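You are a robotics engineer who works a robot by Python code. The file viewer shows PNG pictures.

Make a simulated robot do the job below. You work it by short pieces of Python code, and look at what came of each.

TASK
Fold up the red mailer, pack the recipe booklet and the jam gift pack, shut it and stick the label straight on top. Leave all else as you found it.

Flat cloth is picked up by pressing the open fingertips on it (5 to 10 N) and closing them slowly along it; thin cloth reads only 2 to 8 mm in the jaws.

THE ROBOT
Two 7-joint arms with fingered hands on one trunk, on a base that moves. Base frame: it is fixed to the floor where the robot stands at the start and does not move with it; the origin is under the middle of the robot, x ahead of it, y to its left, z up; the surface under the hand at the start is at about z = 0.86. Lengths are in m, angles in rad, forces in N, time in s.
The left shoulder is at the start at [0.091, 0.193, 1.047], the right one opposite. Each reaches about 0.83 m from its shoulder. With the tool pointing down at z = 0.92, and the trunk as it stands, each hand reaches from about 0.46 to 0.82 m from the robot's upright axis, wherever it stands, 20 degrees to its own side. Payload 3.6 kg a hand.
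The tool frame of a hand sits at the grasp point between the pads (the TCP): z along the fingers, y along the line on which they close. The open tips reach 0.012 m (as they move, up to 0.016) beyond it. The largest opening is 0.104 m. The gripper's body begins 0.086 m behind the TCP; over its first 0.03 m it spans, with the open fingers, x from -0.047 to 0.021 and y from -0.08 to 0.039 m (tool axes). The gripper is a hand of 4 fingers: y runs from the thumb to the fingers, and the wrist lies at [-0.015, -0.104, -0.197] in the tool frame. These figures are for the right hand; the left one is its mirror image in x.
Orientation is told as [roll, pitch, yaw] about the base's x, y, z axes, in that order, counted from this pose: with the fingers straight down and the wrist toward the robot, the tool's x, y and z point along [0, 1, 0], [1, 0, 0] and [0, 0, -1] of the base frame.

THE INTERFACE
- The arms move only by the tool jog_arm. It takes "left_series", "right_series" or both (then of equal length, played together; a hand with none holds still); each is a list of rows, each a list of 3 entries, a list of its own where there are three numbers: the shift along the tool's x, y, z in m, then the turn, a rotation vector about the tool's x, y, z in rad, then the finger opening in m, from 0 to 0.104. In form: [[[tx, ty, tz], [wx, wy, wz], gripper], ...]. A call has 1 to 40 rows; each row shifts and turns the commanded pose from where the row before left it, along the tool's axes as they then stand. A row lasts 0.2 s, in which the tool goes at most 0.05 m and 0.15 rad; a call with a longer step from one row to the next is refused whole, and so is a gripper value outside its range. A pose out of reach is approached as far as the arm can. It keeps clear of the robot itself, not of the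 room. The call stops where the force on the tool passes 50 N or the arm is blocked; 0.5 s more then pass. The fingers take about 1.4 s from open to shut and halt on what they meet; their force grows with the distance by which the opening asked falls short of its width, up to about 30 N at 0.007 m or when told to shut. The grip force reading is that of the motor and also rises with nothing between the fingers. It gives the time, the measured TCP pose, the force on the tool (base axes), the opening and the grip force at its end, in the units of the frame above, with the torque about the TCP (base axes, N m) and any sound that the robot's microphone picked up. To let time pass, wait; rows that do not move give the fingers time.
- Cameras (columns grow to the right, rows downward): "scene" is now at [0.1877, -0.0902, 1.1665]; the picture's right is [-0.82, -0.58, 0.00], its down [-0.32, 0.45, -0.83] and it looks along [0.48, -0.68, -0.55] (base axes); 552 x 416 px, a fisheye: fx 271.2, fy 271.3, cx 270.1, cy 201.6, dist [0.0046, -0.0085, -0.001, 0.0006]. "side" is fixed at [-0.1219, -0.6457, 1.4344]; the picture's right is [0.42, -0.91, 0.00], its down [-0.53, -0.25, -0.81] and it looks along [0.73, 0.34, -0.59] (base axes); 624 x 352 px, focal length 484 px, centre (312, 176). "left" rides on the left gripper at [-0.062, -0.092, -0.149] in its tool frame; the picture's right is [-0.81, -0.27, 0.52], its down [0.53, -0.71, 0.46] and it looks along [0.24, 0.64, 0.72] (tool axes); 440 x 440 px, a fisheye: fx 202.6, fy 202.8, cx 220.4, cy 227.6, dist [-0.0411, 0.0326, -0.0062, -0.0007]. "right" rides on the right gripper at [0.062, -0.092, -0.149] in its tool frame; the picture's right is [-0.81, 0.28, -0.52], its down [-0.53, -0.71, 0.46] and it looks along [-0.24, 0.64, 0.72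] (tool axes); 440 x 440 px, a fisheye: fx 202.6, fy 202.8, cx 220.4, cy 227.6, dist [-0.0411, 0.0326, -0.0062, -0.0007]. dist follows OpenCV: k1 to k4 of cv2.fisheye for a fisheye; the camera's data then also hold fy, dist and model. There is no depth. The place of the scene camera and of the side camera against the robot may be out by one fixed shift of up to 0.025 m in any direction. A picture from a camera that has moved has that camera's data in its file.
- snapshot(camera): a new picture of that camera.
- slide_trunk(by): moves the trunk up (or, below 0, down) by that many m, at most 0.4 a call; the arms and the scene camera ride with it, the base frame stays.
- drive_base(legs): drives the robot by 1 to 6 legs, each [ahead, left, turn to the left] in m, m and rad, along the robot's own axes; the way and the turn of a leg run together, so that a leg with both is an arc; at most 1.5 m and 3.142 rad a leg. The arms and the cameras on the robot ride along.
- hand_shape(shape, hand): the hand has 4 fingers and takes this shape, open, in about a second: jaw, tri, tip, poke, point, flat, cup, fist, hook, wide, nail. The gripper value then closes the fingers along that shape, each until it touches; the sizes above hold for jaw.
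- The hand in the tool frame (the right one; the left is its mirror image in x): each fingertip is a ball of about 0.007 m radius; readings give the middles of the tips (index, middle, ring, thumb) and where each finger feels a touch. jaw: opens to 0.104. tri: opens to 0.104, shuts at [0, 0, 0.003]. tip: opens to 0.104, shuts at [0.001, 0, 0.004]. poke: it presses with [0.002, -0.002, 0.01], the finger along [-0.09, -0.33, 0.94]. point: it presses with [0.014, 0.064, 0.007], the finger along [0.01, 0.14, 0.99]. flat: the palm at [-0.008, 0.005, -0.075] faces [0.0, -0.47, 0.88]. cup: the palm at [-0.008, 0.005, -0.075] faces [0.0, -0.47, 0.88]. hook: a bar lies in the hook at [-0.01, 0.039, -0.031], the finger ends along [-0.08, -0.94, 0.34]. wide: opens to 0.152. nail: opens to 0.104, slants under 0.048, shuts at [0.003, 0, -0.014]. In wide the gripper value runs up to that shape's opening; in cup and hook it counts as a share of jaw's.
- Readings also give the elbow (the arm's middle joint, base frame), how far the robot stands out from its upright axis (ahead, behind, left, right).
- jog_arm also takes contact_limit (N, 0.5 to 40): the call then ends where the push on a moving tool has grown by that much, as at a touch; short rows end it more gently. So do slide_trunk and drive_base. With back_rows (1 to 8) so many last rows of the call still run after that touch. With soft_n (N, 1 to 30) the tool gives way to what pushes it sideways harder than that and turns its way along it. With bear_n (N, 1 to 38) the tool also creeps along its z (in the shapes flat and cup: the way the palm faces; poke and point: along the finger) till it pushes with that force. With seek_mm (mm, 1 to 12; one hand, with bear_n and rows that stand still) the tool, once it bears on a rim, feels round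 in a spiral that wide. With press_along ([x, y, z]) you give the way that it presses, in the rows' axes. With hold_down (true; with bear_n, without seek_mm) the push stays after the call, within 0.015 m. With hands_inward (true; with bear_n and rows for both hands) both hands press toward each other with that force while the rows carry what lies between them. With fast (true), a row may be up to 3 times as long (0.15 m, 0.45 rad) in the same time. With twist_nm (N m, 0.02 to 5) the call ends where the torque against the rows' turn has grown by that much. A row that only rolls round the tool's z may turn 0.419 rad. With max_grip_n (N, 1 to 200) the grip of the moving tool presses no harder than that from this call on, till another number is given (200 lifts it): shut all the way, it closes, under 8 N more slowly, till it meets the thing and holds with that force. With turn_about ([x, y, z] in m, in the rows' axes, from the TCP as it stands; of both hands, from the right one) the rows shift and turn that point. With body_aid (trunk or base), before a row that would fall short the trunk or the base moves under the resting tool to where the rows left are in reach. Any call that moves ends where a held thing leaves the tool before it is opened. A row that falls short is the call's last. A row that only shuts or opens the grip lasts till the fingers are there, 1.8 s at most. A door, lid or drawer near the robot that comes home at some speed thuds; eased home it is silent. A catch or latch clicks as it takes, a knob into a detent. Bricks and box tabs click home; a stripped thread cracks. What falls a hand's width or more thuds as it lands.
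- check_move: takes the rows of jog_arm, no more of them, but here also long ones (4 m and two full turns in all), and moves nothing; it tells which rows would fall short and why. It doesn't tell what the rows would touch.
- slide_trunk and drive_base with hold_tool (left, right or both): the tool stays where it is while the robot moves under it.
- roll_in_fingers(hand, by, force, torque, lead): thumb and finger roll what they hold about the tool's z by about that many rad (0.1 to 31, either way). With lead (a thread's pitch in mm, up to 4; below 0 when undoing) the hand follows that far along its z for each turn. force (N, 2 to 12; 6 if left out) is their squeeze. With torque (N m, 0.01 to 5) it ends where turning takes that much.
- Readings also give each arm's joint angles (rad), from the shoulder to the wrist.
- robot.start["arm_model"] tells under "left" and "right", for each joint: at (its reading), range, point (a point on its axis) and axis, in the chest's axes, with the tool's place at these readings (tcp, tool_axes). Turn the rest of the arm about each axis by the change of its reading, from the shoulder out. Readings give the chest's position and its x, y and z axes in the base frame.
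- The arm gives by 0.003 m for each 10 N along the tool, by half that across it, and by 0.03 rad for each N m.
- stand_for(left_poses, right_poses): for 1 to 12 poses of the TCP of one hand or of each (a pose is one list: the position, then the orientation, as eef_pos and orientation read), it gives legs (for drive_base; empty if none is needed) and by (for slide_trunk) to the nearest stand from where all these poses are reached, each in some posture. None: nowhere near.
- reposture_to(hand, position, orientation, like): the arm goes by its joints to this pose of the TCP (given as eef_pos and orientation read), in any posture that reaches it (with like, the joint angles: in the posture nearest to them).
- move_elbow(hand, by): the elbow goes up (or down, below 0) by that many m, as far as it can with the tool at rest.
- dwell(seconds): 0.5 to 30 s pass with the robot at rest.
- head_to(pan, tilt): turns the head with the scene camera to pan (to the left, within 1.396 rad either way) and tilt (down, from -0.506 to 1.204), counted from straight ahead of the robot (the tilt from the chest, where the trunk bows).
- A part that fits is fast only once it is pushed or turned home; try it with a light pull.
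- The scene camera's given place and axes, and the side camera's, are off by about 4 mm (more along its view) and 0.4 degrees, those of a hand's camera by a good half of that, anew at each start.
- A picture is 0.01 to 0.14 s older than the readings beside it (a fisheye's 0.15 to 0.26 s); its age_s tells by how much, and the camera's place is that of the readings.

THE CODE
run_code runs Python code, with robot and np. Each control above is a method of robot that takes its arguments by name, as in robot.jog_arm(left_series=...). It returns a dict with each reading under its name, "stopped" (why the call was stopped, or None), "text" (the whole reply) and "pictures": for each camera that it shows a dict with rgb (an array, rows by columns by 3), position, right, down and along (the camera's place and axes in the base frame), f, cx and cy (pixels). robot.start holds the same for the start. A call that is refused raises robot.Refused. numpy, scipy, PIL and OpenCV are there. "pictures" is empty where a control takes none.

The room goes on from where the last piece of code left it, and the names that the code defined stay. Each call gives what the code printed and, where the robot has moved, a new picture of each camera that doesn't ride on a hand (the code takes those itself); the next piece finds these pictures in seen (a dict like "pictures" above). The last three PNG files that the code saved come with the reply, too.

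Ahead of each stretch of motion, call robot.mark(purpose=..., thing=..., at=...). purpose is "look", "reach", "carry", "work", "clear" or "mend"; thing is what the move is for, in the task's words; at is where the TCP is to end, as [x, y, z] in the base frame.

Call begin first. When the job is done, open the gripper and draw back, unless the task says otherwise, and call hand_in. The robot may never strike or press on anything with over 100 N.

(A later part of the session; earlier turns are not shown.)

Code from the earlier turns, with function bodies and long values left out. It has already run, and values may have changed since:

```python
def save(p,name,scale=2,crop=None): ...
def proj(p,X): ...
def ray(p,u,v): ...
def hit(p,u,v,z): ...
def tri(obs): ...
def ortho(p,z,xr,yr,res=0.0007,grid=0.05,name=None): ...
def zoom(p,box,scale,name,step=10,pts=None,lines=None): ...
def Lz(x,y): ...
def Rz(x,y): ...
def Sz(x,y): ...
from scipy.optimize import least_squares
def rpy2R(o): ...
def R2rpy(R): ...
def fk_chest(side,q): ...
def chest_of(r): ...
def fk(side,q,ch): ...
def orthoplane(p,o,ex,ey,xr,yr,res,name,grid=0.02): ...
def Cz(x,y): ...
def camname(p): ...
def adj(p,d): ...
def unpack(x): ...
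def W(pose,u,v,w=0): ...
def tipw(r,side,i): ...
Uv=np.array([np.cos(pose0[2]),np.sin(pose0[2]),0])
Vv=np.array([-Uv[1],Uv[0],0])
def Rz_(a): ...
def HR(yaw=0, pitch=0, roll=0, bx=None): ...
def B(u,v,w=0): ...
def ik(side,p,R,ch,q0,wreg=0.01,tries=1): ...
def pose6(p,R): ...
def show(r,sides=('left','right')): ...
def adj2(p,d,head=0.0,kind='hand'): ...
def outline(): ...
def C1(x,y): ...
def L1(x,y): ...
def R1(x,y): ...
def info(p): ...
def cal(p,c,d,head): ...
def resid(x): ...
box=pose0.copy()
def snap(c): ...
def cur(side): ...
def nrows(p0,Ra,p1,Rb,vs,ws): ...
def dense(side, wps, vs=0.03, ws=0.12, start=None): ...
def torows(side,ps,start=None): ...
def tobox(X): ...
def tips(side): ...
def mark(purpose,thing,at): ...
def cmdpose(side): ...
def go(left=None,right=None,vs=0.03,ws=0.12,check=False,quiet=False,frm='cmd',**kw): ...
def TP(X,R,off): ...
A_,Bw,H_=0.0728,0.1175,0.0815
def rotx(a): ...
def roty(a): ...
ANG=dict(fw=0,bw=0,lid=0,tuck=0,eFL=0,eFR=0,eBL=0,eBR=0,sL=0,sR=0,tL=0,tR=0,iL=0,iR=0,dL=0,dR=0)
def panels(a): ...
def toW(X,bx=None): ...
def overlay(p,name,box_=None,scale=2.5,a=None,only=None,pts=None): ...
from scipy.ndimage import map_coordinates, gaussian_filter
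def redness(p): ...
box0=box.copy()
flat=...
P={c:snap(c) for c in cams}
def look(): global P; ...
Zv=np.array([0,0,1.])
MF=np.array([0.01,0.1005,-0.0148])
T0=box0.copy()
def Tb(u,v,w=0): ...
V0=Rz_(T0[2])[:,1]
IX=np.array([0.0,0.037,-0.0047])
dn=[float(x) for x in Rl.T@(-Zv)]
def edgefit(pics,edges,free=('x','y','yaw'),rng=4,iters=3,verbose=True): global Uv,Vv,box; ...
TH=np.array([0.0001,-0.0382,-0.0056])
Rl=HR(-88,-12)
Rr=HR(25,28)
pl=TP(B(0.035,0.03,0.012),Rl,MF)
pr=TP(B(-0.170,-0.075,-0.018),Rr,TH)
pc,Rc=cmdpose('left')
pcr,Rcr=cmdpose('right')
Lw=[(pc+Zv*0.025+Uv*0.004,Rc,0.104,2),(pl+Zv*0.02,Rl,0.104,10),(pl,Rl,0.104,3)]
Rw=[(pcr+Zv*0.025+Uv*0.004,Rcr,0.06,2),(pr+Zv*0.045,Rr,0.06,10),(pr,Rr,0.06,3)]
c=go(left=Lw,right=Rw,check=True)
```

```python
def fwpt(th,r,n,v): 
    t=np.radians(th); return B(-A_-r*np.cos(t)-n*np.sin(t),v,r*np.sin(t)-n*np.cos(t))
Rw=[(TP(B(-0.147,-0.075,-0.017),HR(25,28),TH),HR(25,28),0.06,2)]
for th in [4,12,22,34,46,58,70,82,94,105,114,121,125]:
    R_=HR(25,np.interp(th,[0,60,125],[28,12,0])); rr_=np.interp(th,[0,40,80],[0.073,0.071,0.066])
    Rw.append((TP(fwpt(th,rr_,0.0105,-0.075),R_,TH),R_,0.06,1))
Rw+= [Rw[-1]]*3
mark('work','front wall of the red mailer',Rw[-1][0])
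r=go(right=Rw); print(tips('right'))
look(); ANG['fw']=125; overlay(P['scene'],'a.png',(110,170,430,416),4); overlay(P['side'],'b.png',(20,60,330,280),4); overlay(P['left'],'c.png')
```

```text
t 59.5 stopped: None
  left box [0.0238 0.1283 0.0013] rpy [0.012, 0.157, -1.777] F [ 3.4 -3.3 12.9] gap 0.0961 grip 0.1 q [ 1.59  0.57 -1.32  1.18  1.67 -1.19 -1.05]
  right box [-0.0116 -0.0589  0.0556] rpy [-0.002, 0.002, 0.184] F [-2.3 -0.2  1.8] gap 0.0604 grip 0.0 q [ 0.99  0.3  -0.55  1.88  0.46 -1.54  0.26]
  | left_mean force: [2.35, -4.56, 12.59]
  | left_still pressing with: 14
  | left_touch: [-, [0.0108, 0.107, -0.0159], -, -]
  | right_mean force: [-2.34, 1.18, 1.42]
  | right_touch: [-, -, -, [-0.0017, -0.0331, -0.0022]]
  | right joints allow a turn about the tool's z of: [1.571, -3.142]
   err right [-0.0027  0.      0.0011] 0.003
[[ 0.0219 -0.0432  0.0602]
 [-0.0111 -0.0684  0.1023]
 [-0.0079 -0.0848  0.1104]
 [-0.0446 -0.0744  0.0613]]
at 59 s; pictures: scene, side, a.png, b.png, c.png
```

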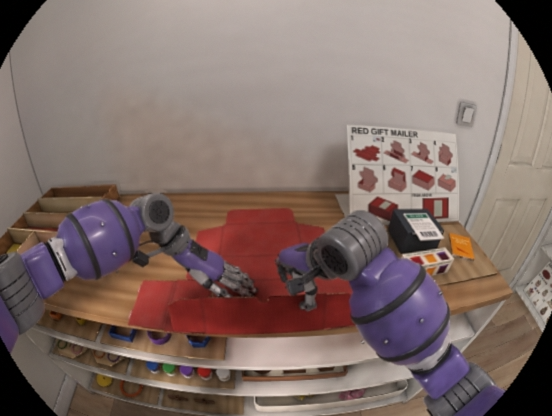

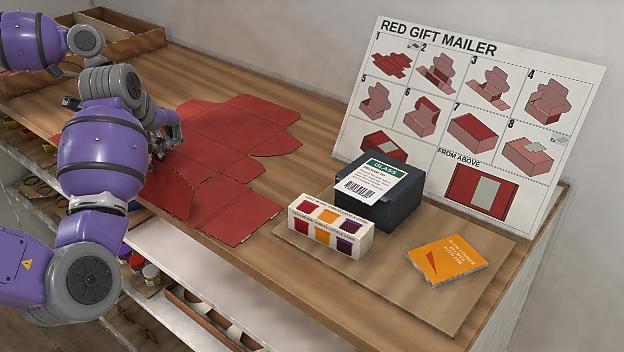

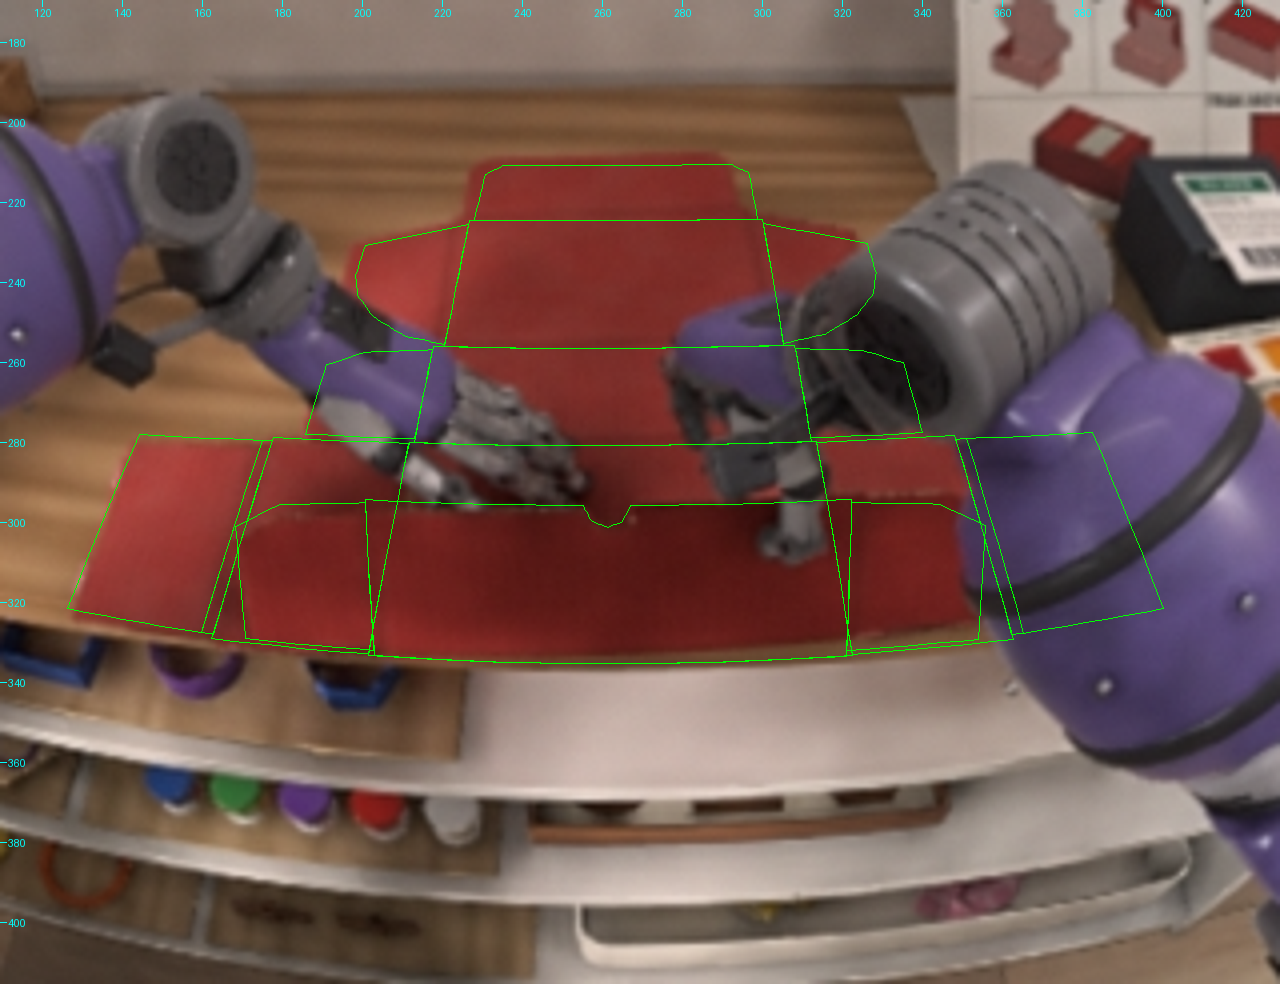

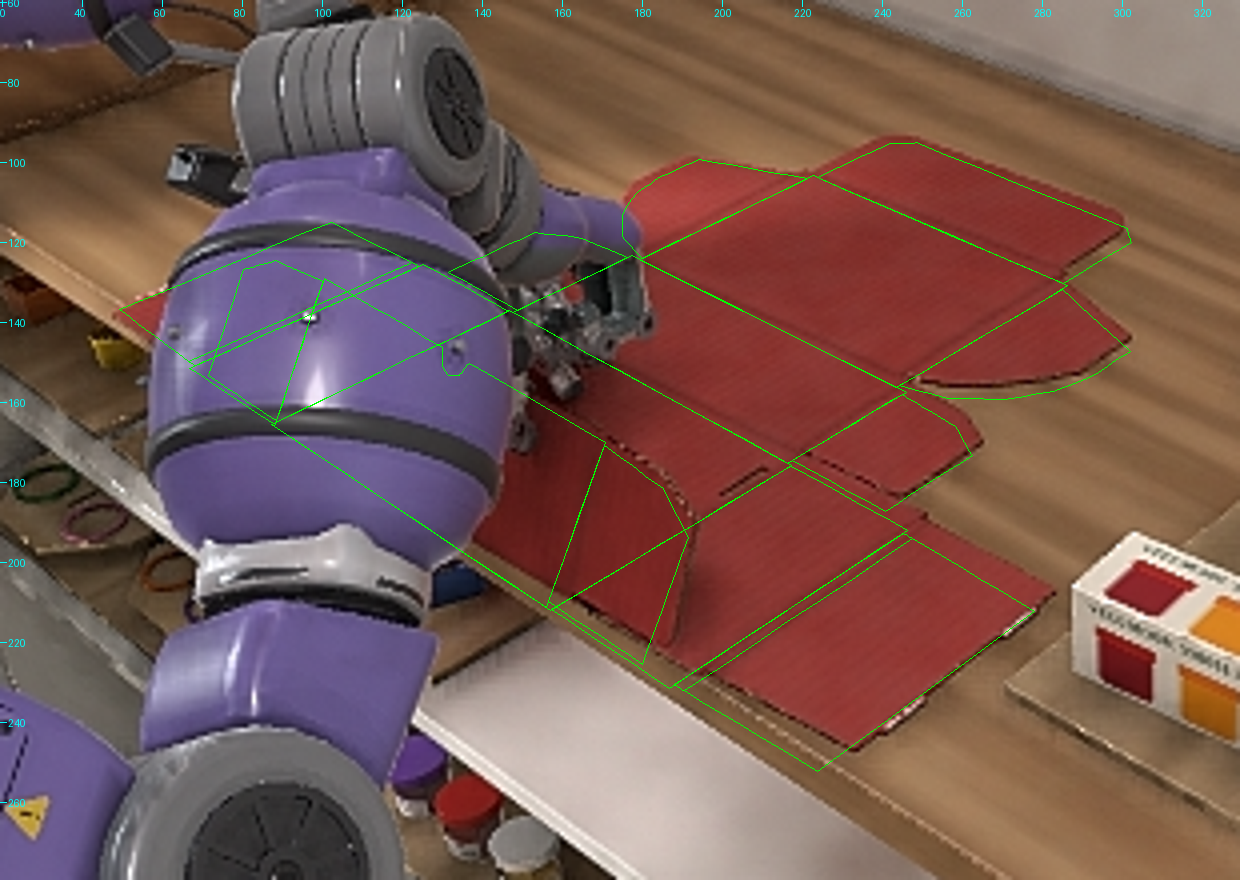

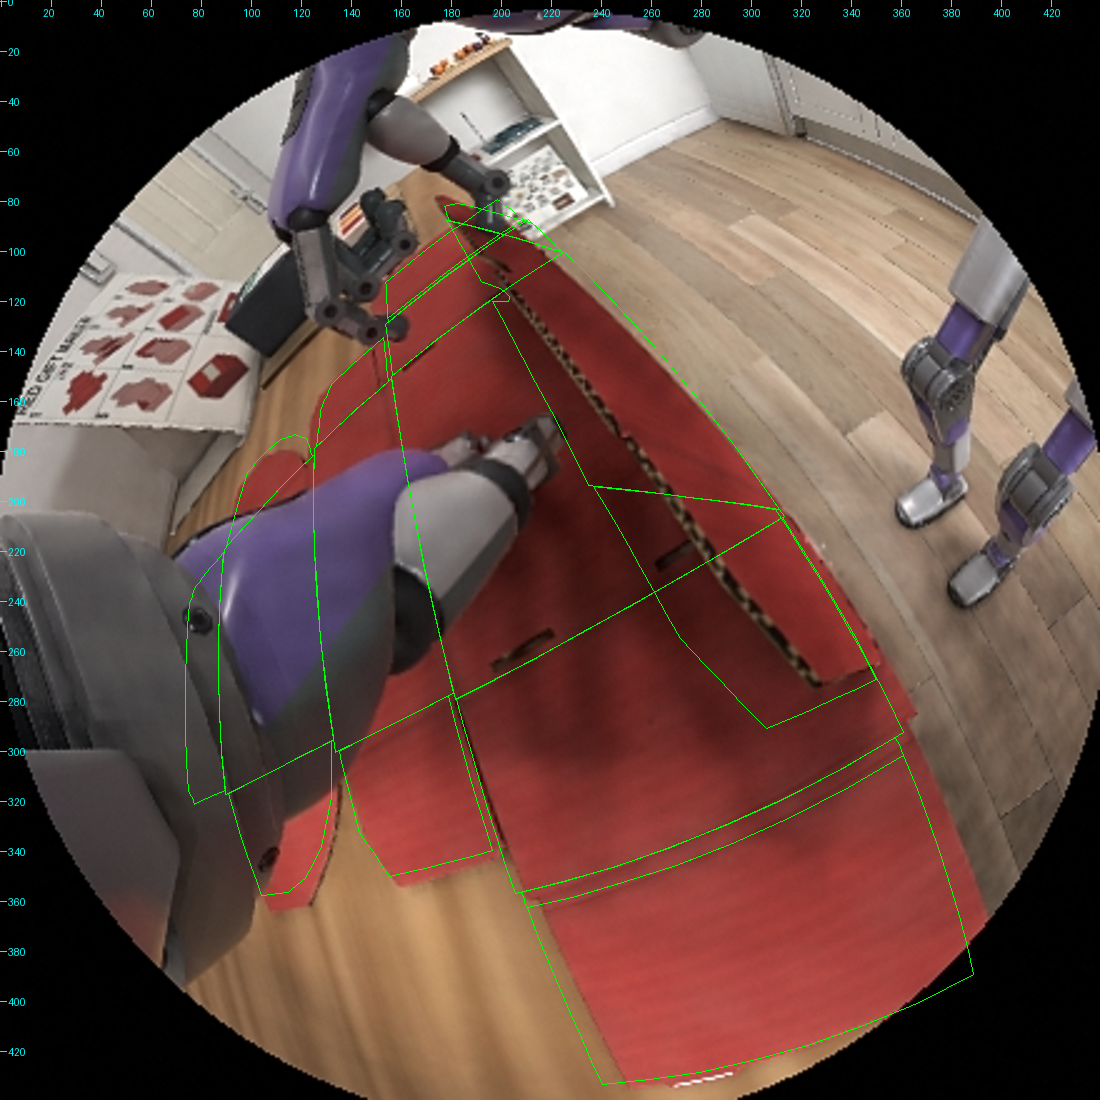

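```python
flat2=[e for e in flat if e[0] not in('fw','eFL','eFR')]
ANG['fw']=118
edgefit([P['scene'],P['side']],flat2,rng=6)
R_=HR(20,5)
Rw=[(TP(fwpt(100,0.066,0.0105,-0.075),HR(23,2),TH),HR(23,2),0.06,1),(TP(fwpt(80,0.066,0.0105,-0.075),R_,TH),R_,0.06,1),(TP(B(-0.122,-0.07,0.06),R_,TH),R_,0.06,2)]
mark('clear','front wall of the red mailer',Rw[-1][0])
r=go(right=Rw); print(tips('right'))
look(); ANG['fw']=90; edgefit([P['scene'],P['side']],flat2,rng=4); overlay(P['scene'],'a.png',(110,170,430,416),4); overlay(P['left'],'c.png'); overlay(P['right'],'b.png')
```

```text
fit {'x': 5.5, 'y': -3.2, 'yaw': 4.1} n 119 med 0.26 bench [-0.1069  0.002 ] yaw 2.0
t 61.3 stopped: None
  left box [0.0237 0.129  0.0013] rpy [0.011, 0.152, -1.775] F [ 4.3 -3.9 13.9] gap 0.0961 grip 0.0 q [ 1.59  0.57 -1.32  1.17  1.67 -1.19 -1.05]
  right box [-0.0873 -0.058   0.0576] rpy [0.0, -0.09, 0.137] F [-1.  -0.4  0.4] gap 0.0604 grip 0.0 q [ 0.78  0.38 -0.55  2.21  0.33 -1.56  0.38]
  | left_still pressing with: 14
  | left_touch: [-, [0.01, 0.1072, -0.0157], -, -]
  | right_touch: [-, -, -, [-0.0024, -0.0316, -0.008]]
  | right joints allow a turn about the tool's z of: [1.396, -3.84]
   err right [-0.0016 -0.0011 -0.0002] 0.003
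[[-0.0531 -0.0456  0.0656]
 [-0.0916 -0.069   0.1038]
 [-0.0905 -0.086   0.1114]
 [-0.123  -0.0716  0.0602]]
fit {'x': -0.1, 'y': -0.5, 'yaw': -0.0} n 126 med 0.26 bench [-0.1068  0.0015] yaw 2.0
at 61 s; pictures: scene, side, a.png, c.png, b.png
```

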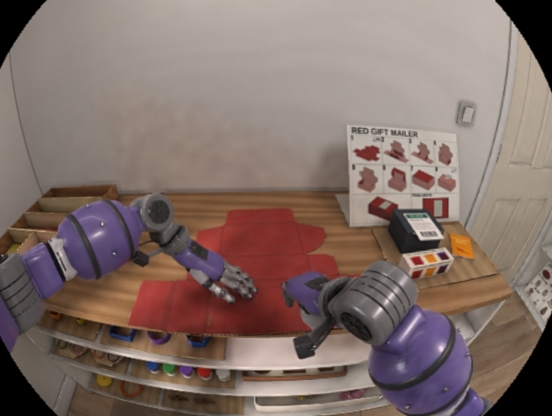

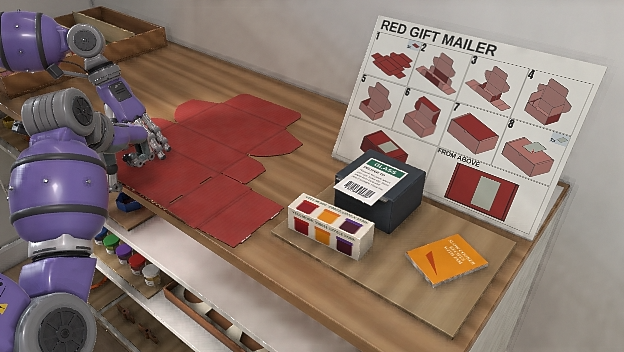

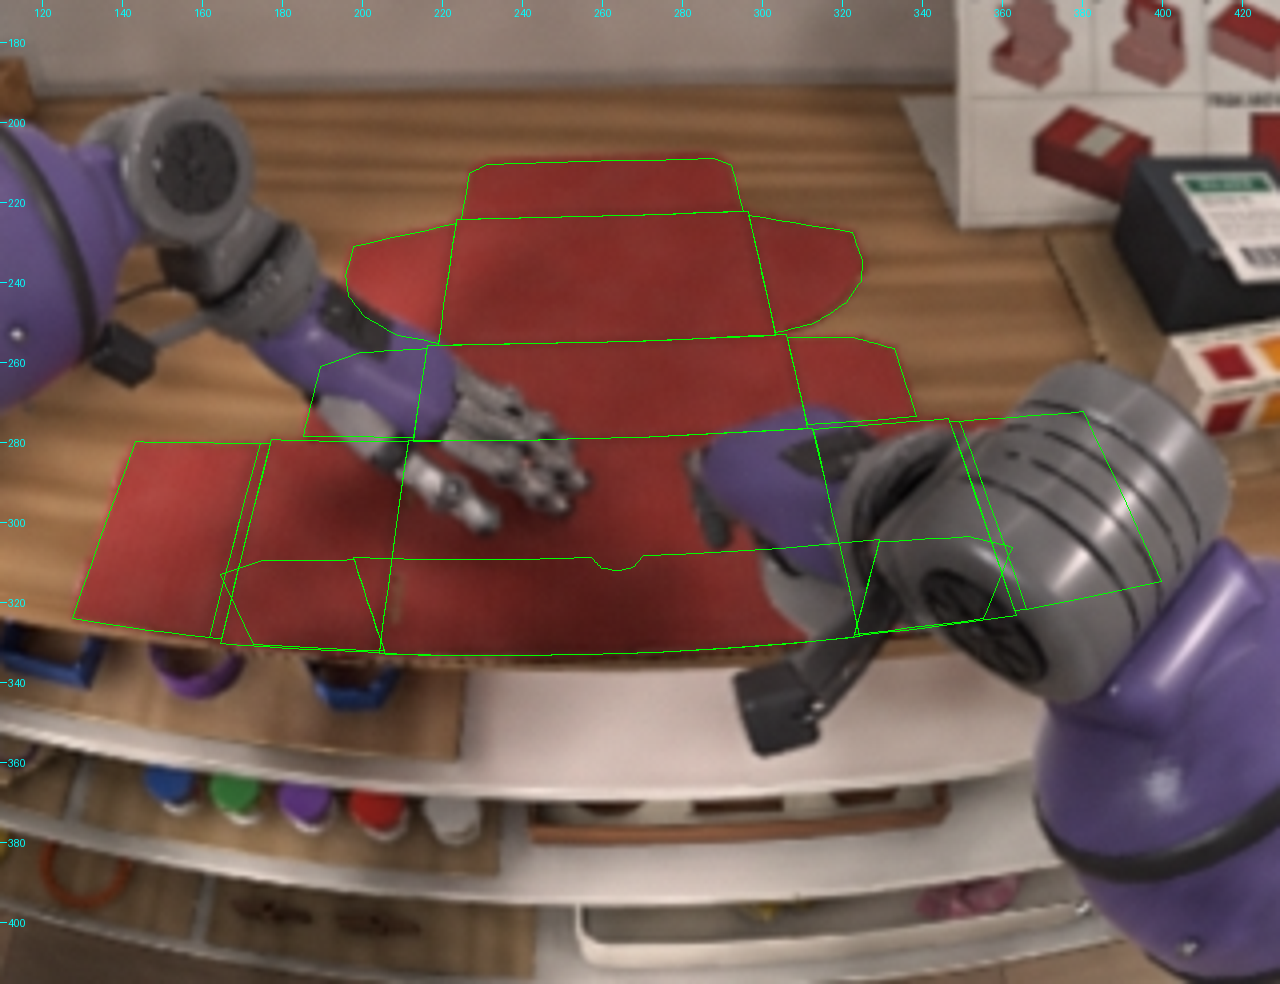

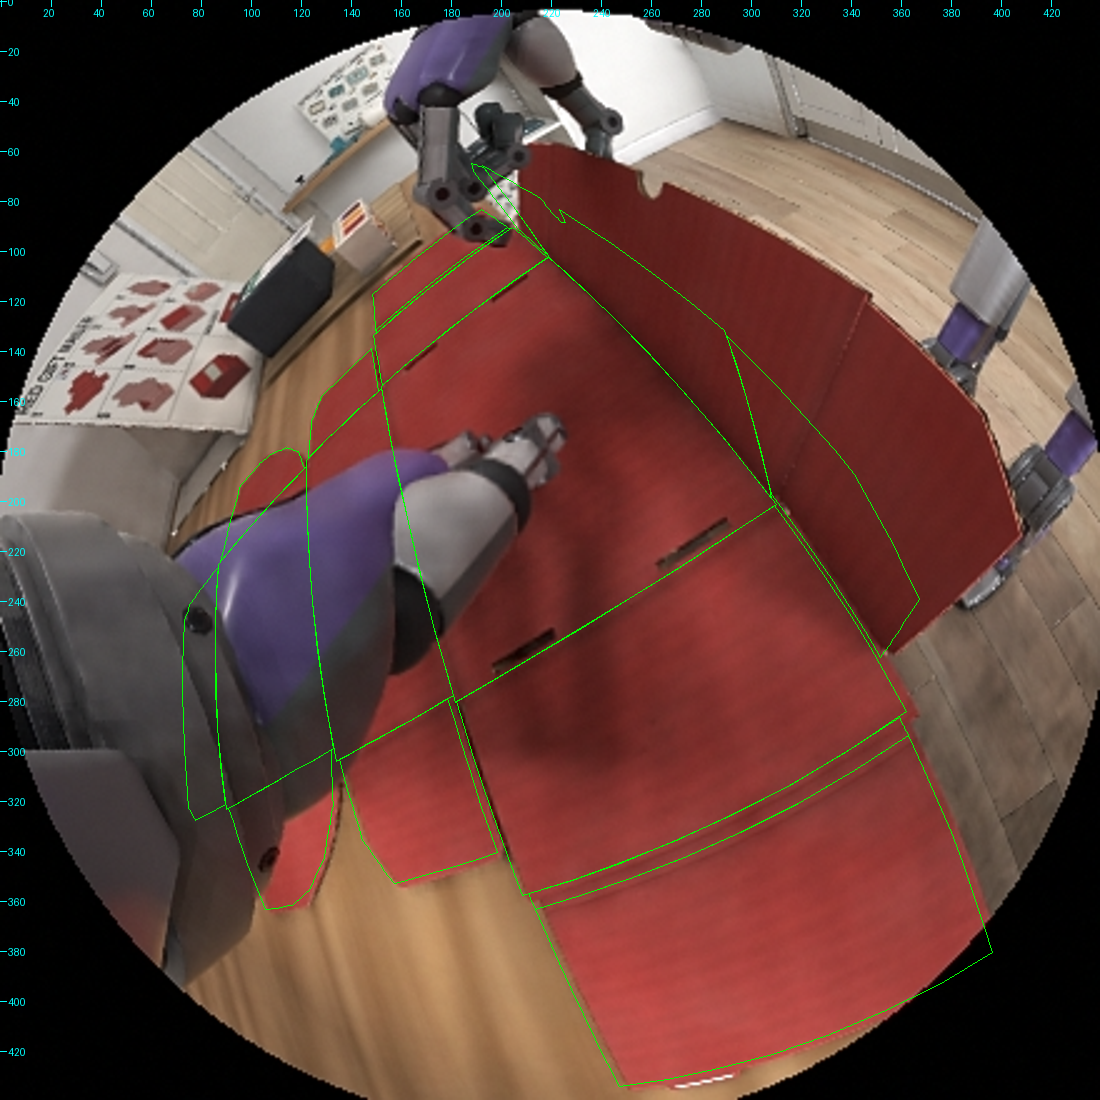

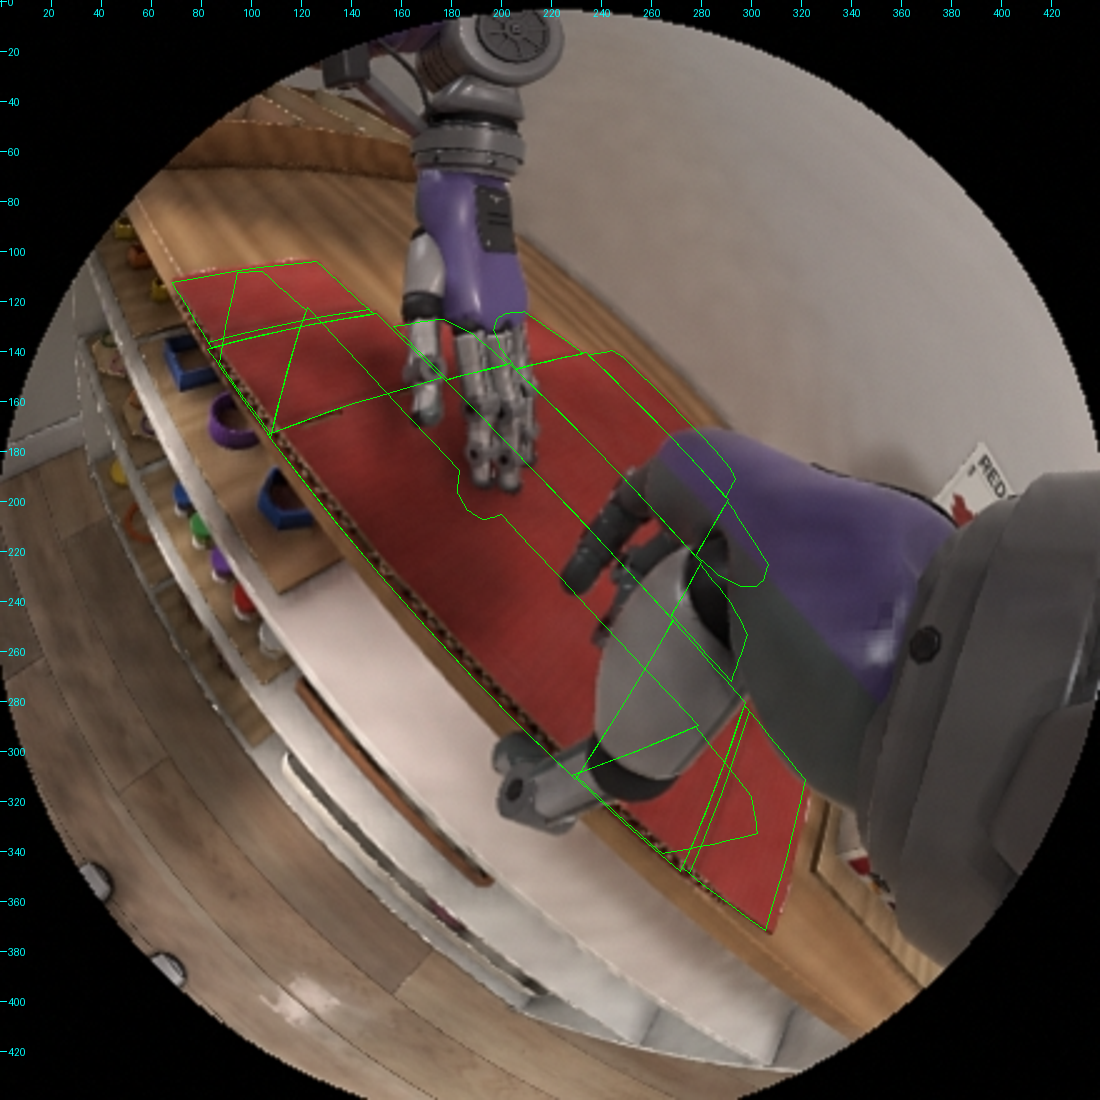

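```python
def angfit(obs,free,show_=True):
    # obs: (picture, panel, vertex index, u, v)
    def f(x):
        a=dict(ANG); a.update(zip(free,x)); pn=panels(a)
        return np.concatenate([proj(p,toW(pn[k][i]))-[u,v] for p,k,i,u,v in obs])
    s=least_squares(f,[ANG[k] for k in free]); ANG.update(zip(free,s.x))
    if show_: print({k:round(ANG[k],1) for k in free},s.fun.round(1))
ANG['fw']=58
angfit([(P['left'],'fw',7,870/2.5,293/2.5),(P['left'],'fw',6,663/2.5,181/2.5)],['fw'])
R_=HR(22,14)
Rw=[(TP(fwpt(45,0.068,0.0105,-0.072),HR(21,9),TH),HR(21,9),0.06,2),(TP(fwpt(30,0.07,0.0105,-0.072),R_,TH),R_,0.06,2)]
mark('clear','front wall of the red mailer',Rw[-1][0])
r=go(right=Rw+[Rw[-1]]*3); print(tips('right'))
look(); ANG['fw']=40; overlay(P['left'],'c.png')
```

```text
{'fw': np.float64(56.2)} [-1.8 -1.   2.   0.1]
t 63.7 stopped: None
  left box [0.0233 0.1293 0.0011] rpy [0.011, 0.152, -1.778] F [ 3.7 -4.  14.2] gap 0.0961 grip 0.0 q [ 1.59  0.57 -1.32  1.17  1.67 -1.19 -1.05]
  right box [-0.1038 -0.0573  0.0294] rpy [-0.004, -0.249, 0.176] F [-0.4 -0.2 -0.2] gap 0.0604 grip 0.1 q [ 0.57  0.46 -0.55  2.28  0.22 -1.26  0.36]
  | left_mean force: [2.31, -4.23, 14.23]
  | left_still pressing with: 14
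  | left_touch: [-, [0.0115, 0.1068, -0.0161], -, -]
  | right_mean force: [0.32, 0.03, -0.18]
  | right joints allow a turn about the tool's z of: [1.571, -4.712]
   err right [-0.0008  0.0004 -0.0003] 0.007
[[-0.0717 -0.0442  0.0431]
 [-0.1144 -0.0711  0.0738]
 [-0.1138 -0.0884  0.0806]
 [-0.1389 -0.0723  0.0259]]
at 64 s; pictures: scene, side, c.png
```

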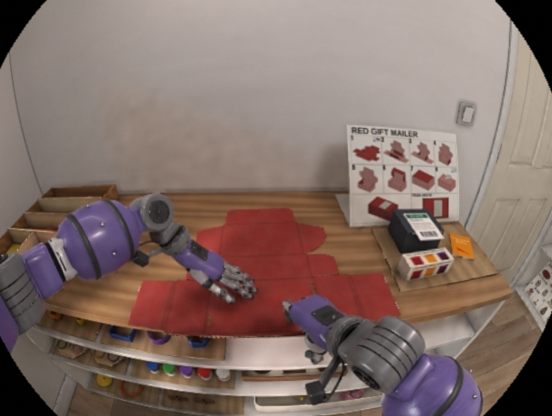

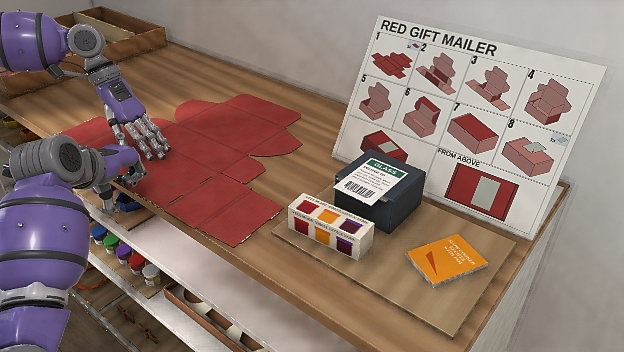

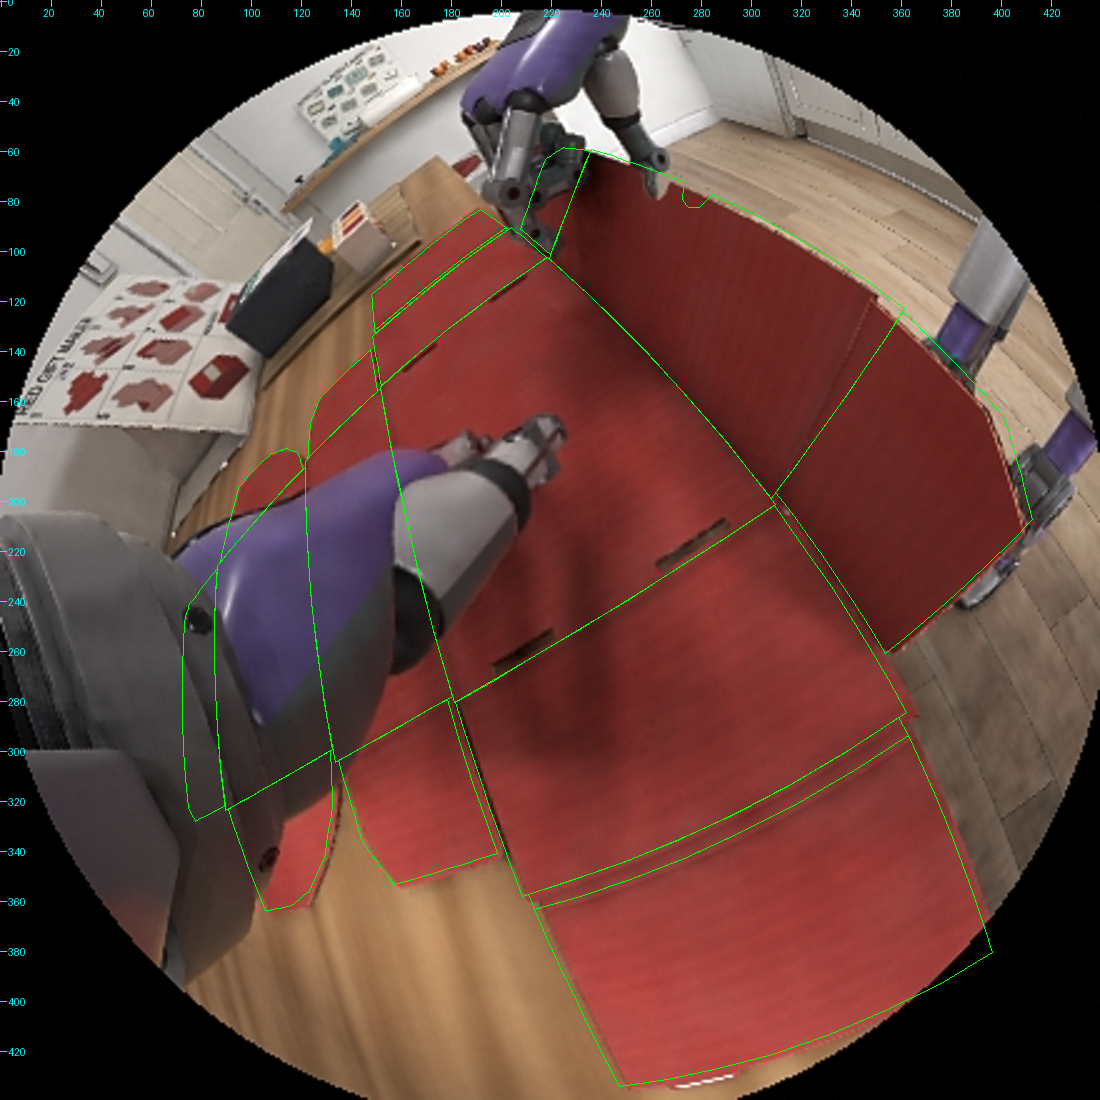

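```python
ANG['fw']=54
angfit([(P['left'],'fw',7,877/2.5,297/2.5),(P['left'],'fw',6,666/2.5,183/2.5)],['fw'])
pc,Rc=cmdpose('left'); print(tips('left'))
Rl=HR(-92,-20)
pl=TP(B(0.060,0.025,0),Rl,MF); pl[2]=TP(pc+Rc@MF,Rl,MF)[2]
c=go(left=[(pl,Rl,0.104,3)],check=True)
if 'every row' in c['text']:
    mark('work','red mailer',pl)
    r=go(left=[(pl,Rl,0.104,4),(pl,Rl,0.104,1)],bear_n=12,press_along=[float(x) for x in Rl.T@(-Zv)],hold_down=True); print(tips('left'))
    look(); edgefit([P['scene'],P['side']],flat2,rng=4)
    Rw=[]
    for th in [45,58,72,86,100,113,126,138,149,158,165]:
        R_=HR(np.interp(th,[45,110],[18,2]),np.interp(th,[45,100,165],[14,6,8])); 
        Rw.append((TP(fwpt(th,0.066,0.0105,np.interp(th,[45,72],[-0.055,-0.04])),R_,TH),R_,0.06,1))
    Rw+= [Rw[-1]]*4
    mark('work','front wall of the red mailer',Rw[-1][0])
    r=go(right=Rw); print(tips('right'))
    look(); ANG['fw']=163; edgefit([P['scene'],P['side']],flat2,rng=4); overlay(P['left'],'c.png'); overlay(P['scene'],'a.png',(110,170,430,416),4)
```

```text
{'fw': np.float64(54.0)} [-2.4 -2.2  2.9 -0.4]
[[ 0.0108  0.031   0.0107]
 [ 0.0342  0.0207  0.0041]
 [ 0.0564  0.0286  0.0099]
 [-0.0184  0.0663  0.0391]]
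3 rows: every row is in reach
left 
t 65.2 stopped: None
  left box [0.0494 0.1205 0.0164] rpy [-0.006, 0.281, -1.847] F [-9.6  3.6 21.3] gap 0.0961 grip 0.1 q [ 1.68  0.4  -1.36  0.94  1.62 -1.32 -1.13]
  right box [-0.1061 -0.0565  0.0308] rpy [-0.006, -0.249, 0.176] F [-0.1 -0.6  0.4] gap 0.0604 grip 0.0 q [ 0.57  0.46 -0.55  2.28  0.22 -1.26  0.36]
  | left_still pressing with: 12
  | left_touch: [-, [-0.0009, 0.1049, -0.0127], -, -]
  | left joints allow a turn about the tool's z of: [0.349, -3.142]
   err left [-0.0041 -0.0043  0.0101] 0.074
[[0.0294 0.0231 0.0132]
 [0.0431 0.0173 0.0043]
 [0.0758 0.0176 0.0116]
 [0.0039 0.0559 0.0467]]
fit {'x': 3.5, 'y': -1.9, 'yaw': -1.1} n 160 med 0.26 bench [-0.103   0.0005] yaw 1.4
t 68.7 stopped: None
  left box [0.0516 0.126  0.016 ] rpy [0.015, 0.307, -1.779] F [13.9  1.8  9.8] gap 0.0961 grip 0.1 q [ 1.69  0.4  -1.37  0.94  1.59 -1.29 -1.06]
  right box [ 0.0233 -0.0377  0.041 ] rpy [-0.004, -0.115, -0.187] F [-17.6  -2.7  29.6] gap 0.0598 grip 0.0 q [ 1.01  0.19 -0.66  1.73  0.09 -1.46  0.62]
  | left_mean force: [10.31, -0.22, 10.22]
  | left_still pressing with: 12
  | left_touch: [-, [0.0109, 0.1082, -0.0168], -, [-0.0433, 0.0506, -0.0517]]
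  | right_mean force: [-16.43, 2.22, 29.08]
  | right_touch: [-, -, -, [-0.0049, -0.0396, 0.0028]]
  | right joints allow a turn about the tool's z of: [2.094, -2.269]
   err right [-0.0035  0.0011  0.014 ] 0.025
[[ 0.0595 -0.0363  0.0499]
 [ 0.0147 -0.0467  0.087 ]
 [ 0.0103 -0.0631  0.0946]
 [-0.0167 -0.0407  0.0424]]
fit {'x': 16.0, 'y': -4.6, 'yaw': 1.2} n 100 med 0.28 bench [-0.0864  0.    ] yaw 2.1
at 69 s; pictures: scene, side, c.png, a.png
```

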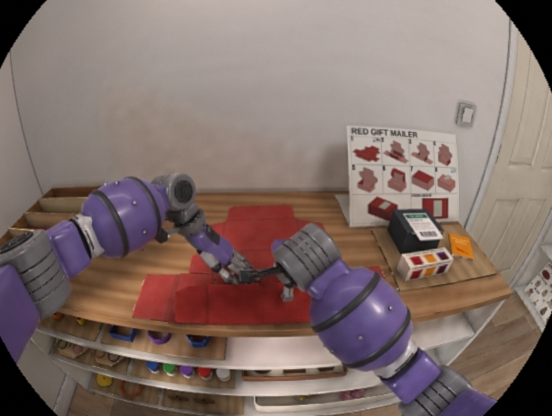

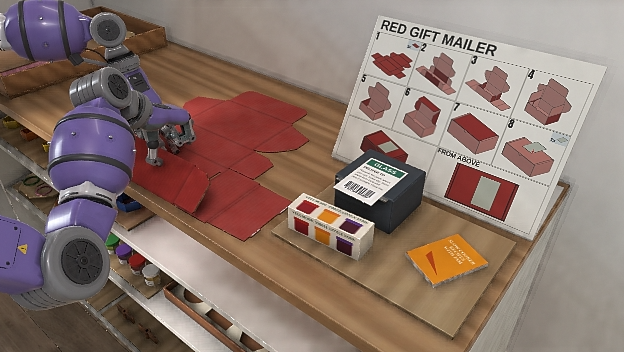

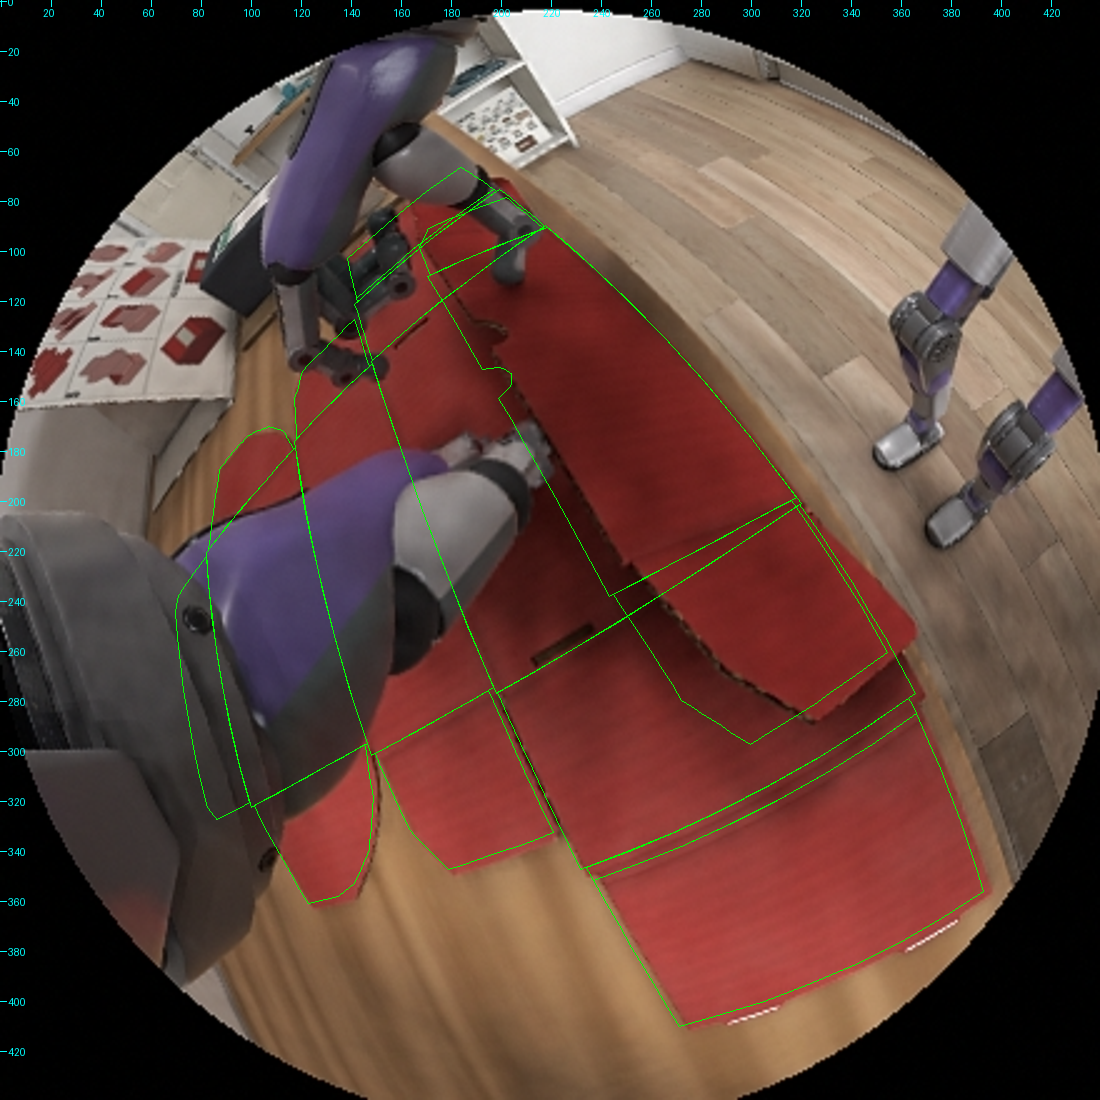

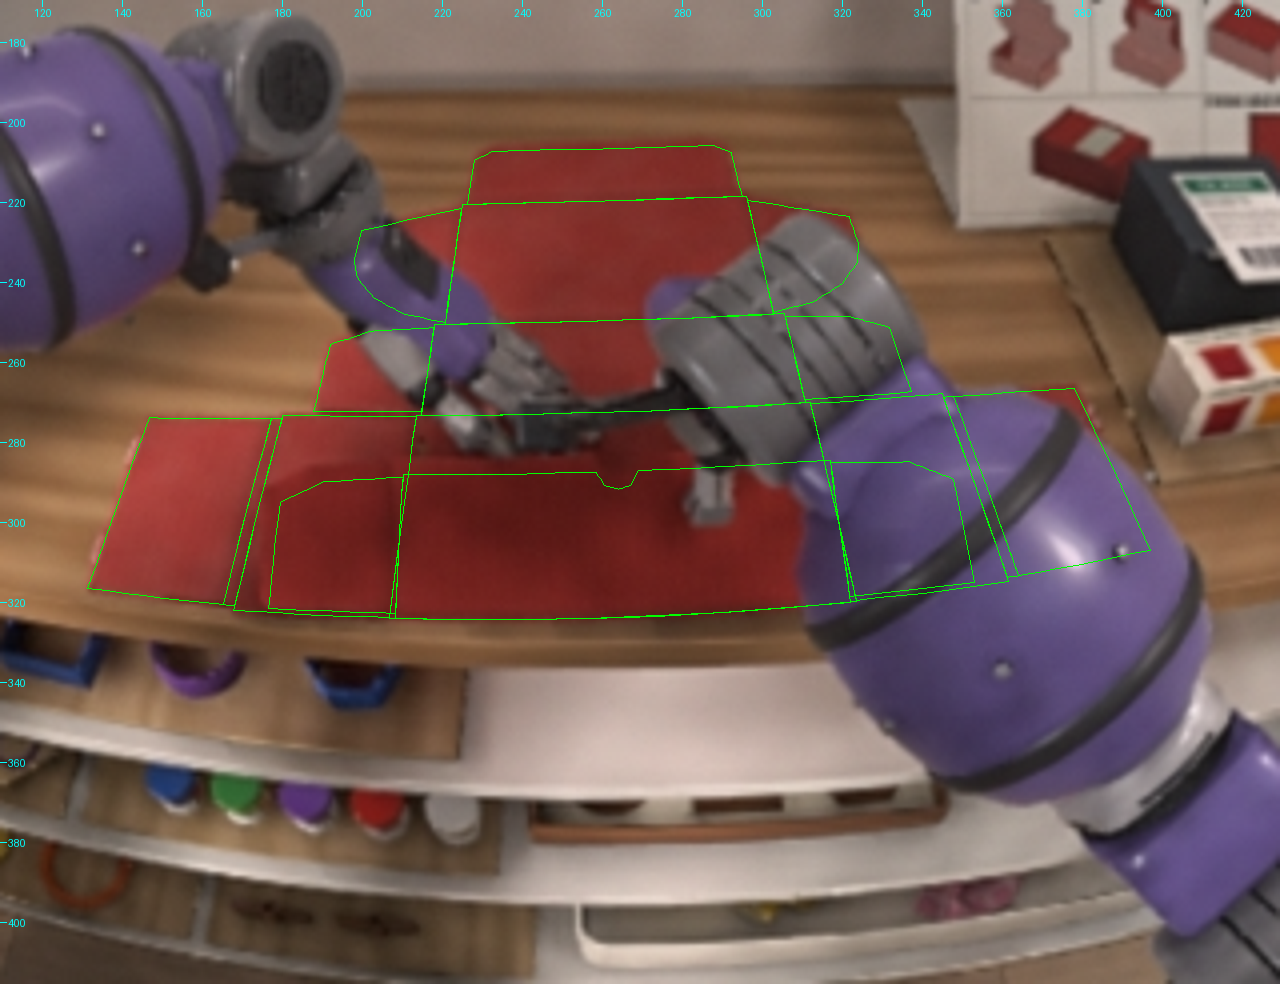

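```python
ANG['fw']=145
angfit([(P['left'],'fw',7,622/2.5,566/2.5),(P['left'],'fw',6,493/2.5,358/2.5)],['fw'])
zoom(P['side'],(130,110,300,260),6,'b.png')
Rw=[]
for th in [135,118,100,82,68]:
    R_=HR(np.interp(th,[68,135],[12,2]),6); Rw.append((TP(fwpt(th,0.064,0.0105,-0.04),R_,TH),R_,0.06,1))
mark('clear','front wall of the red mailer',Rw[-1][0])
r=go(right=Rw+[Rw[-1]]*2); print(tips('right'))
look(); ANG['fw']=80; edgefit([P['scene'],P['side']],flat2,rng=4); overlay(P['left'],'c.png'); overlay(P['scene'],'a.png',(110,170,430,416),4)
```

```text
{'fw': np.float64(145.7)} [-3.2 -0.6 -0.8 -0.7]
t 71.3 stopped: None
  left box [0.0367 0.1244 0.0176] rpy [0.012, 0.306, -1.793] F [ 2.9  0.4 12.1] gap 0.0961 grip 0.1 q [ 1.69  0.4  -1.36  0.96  1.59 -1.3  -1.06]
  right box [-0.0696 -0.0304  0.0545] rpy [-0.002, -0.106, -0.006] F [-0.2 -0.5 -0.3] gap 0.0604 grip 0.0 q [ 0.91  0.32 -0.69  2.06  0.21 -1.56  0.57]
  | left_mean force: [5.2, -0.69, 12.92]
  | left_still pressing with: 12
  | left_touch: [-, [0.0113, 0.1073, -0.0154], -, -]
  | right_mean force: [-0.36, 0.07, 0.07]
  | right joints allow a turn about the tool's z of: [1.222, -3.84]
   err right [-0.0009  0.0017  0.0007] 0.005
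[[-0.0341 -0.023   0.0631]
 [-0.0762 -0.0407  0.1006]
 [-0.0777 -0.0577  0.1081]
 [-0.1073 -0.0378  0.0567]]
fit {'x': -0.1, 'y': -0.3, 'yaw': 0.2} n 120 med 0.24 bench [-0.0864 -0.0003] yaw 2.2
at 71 s; pictures: scene, side, b.png, c.png, a.png
```

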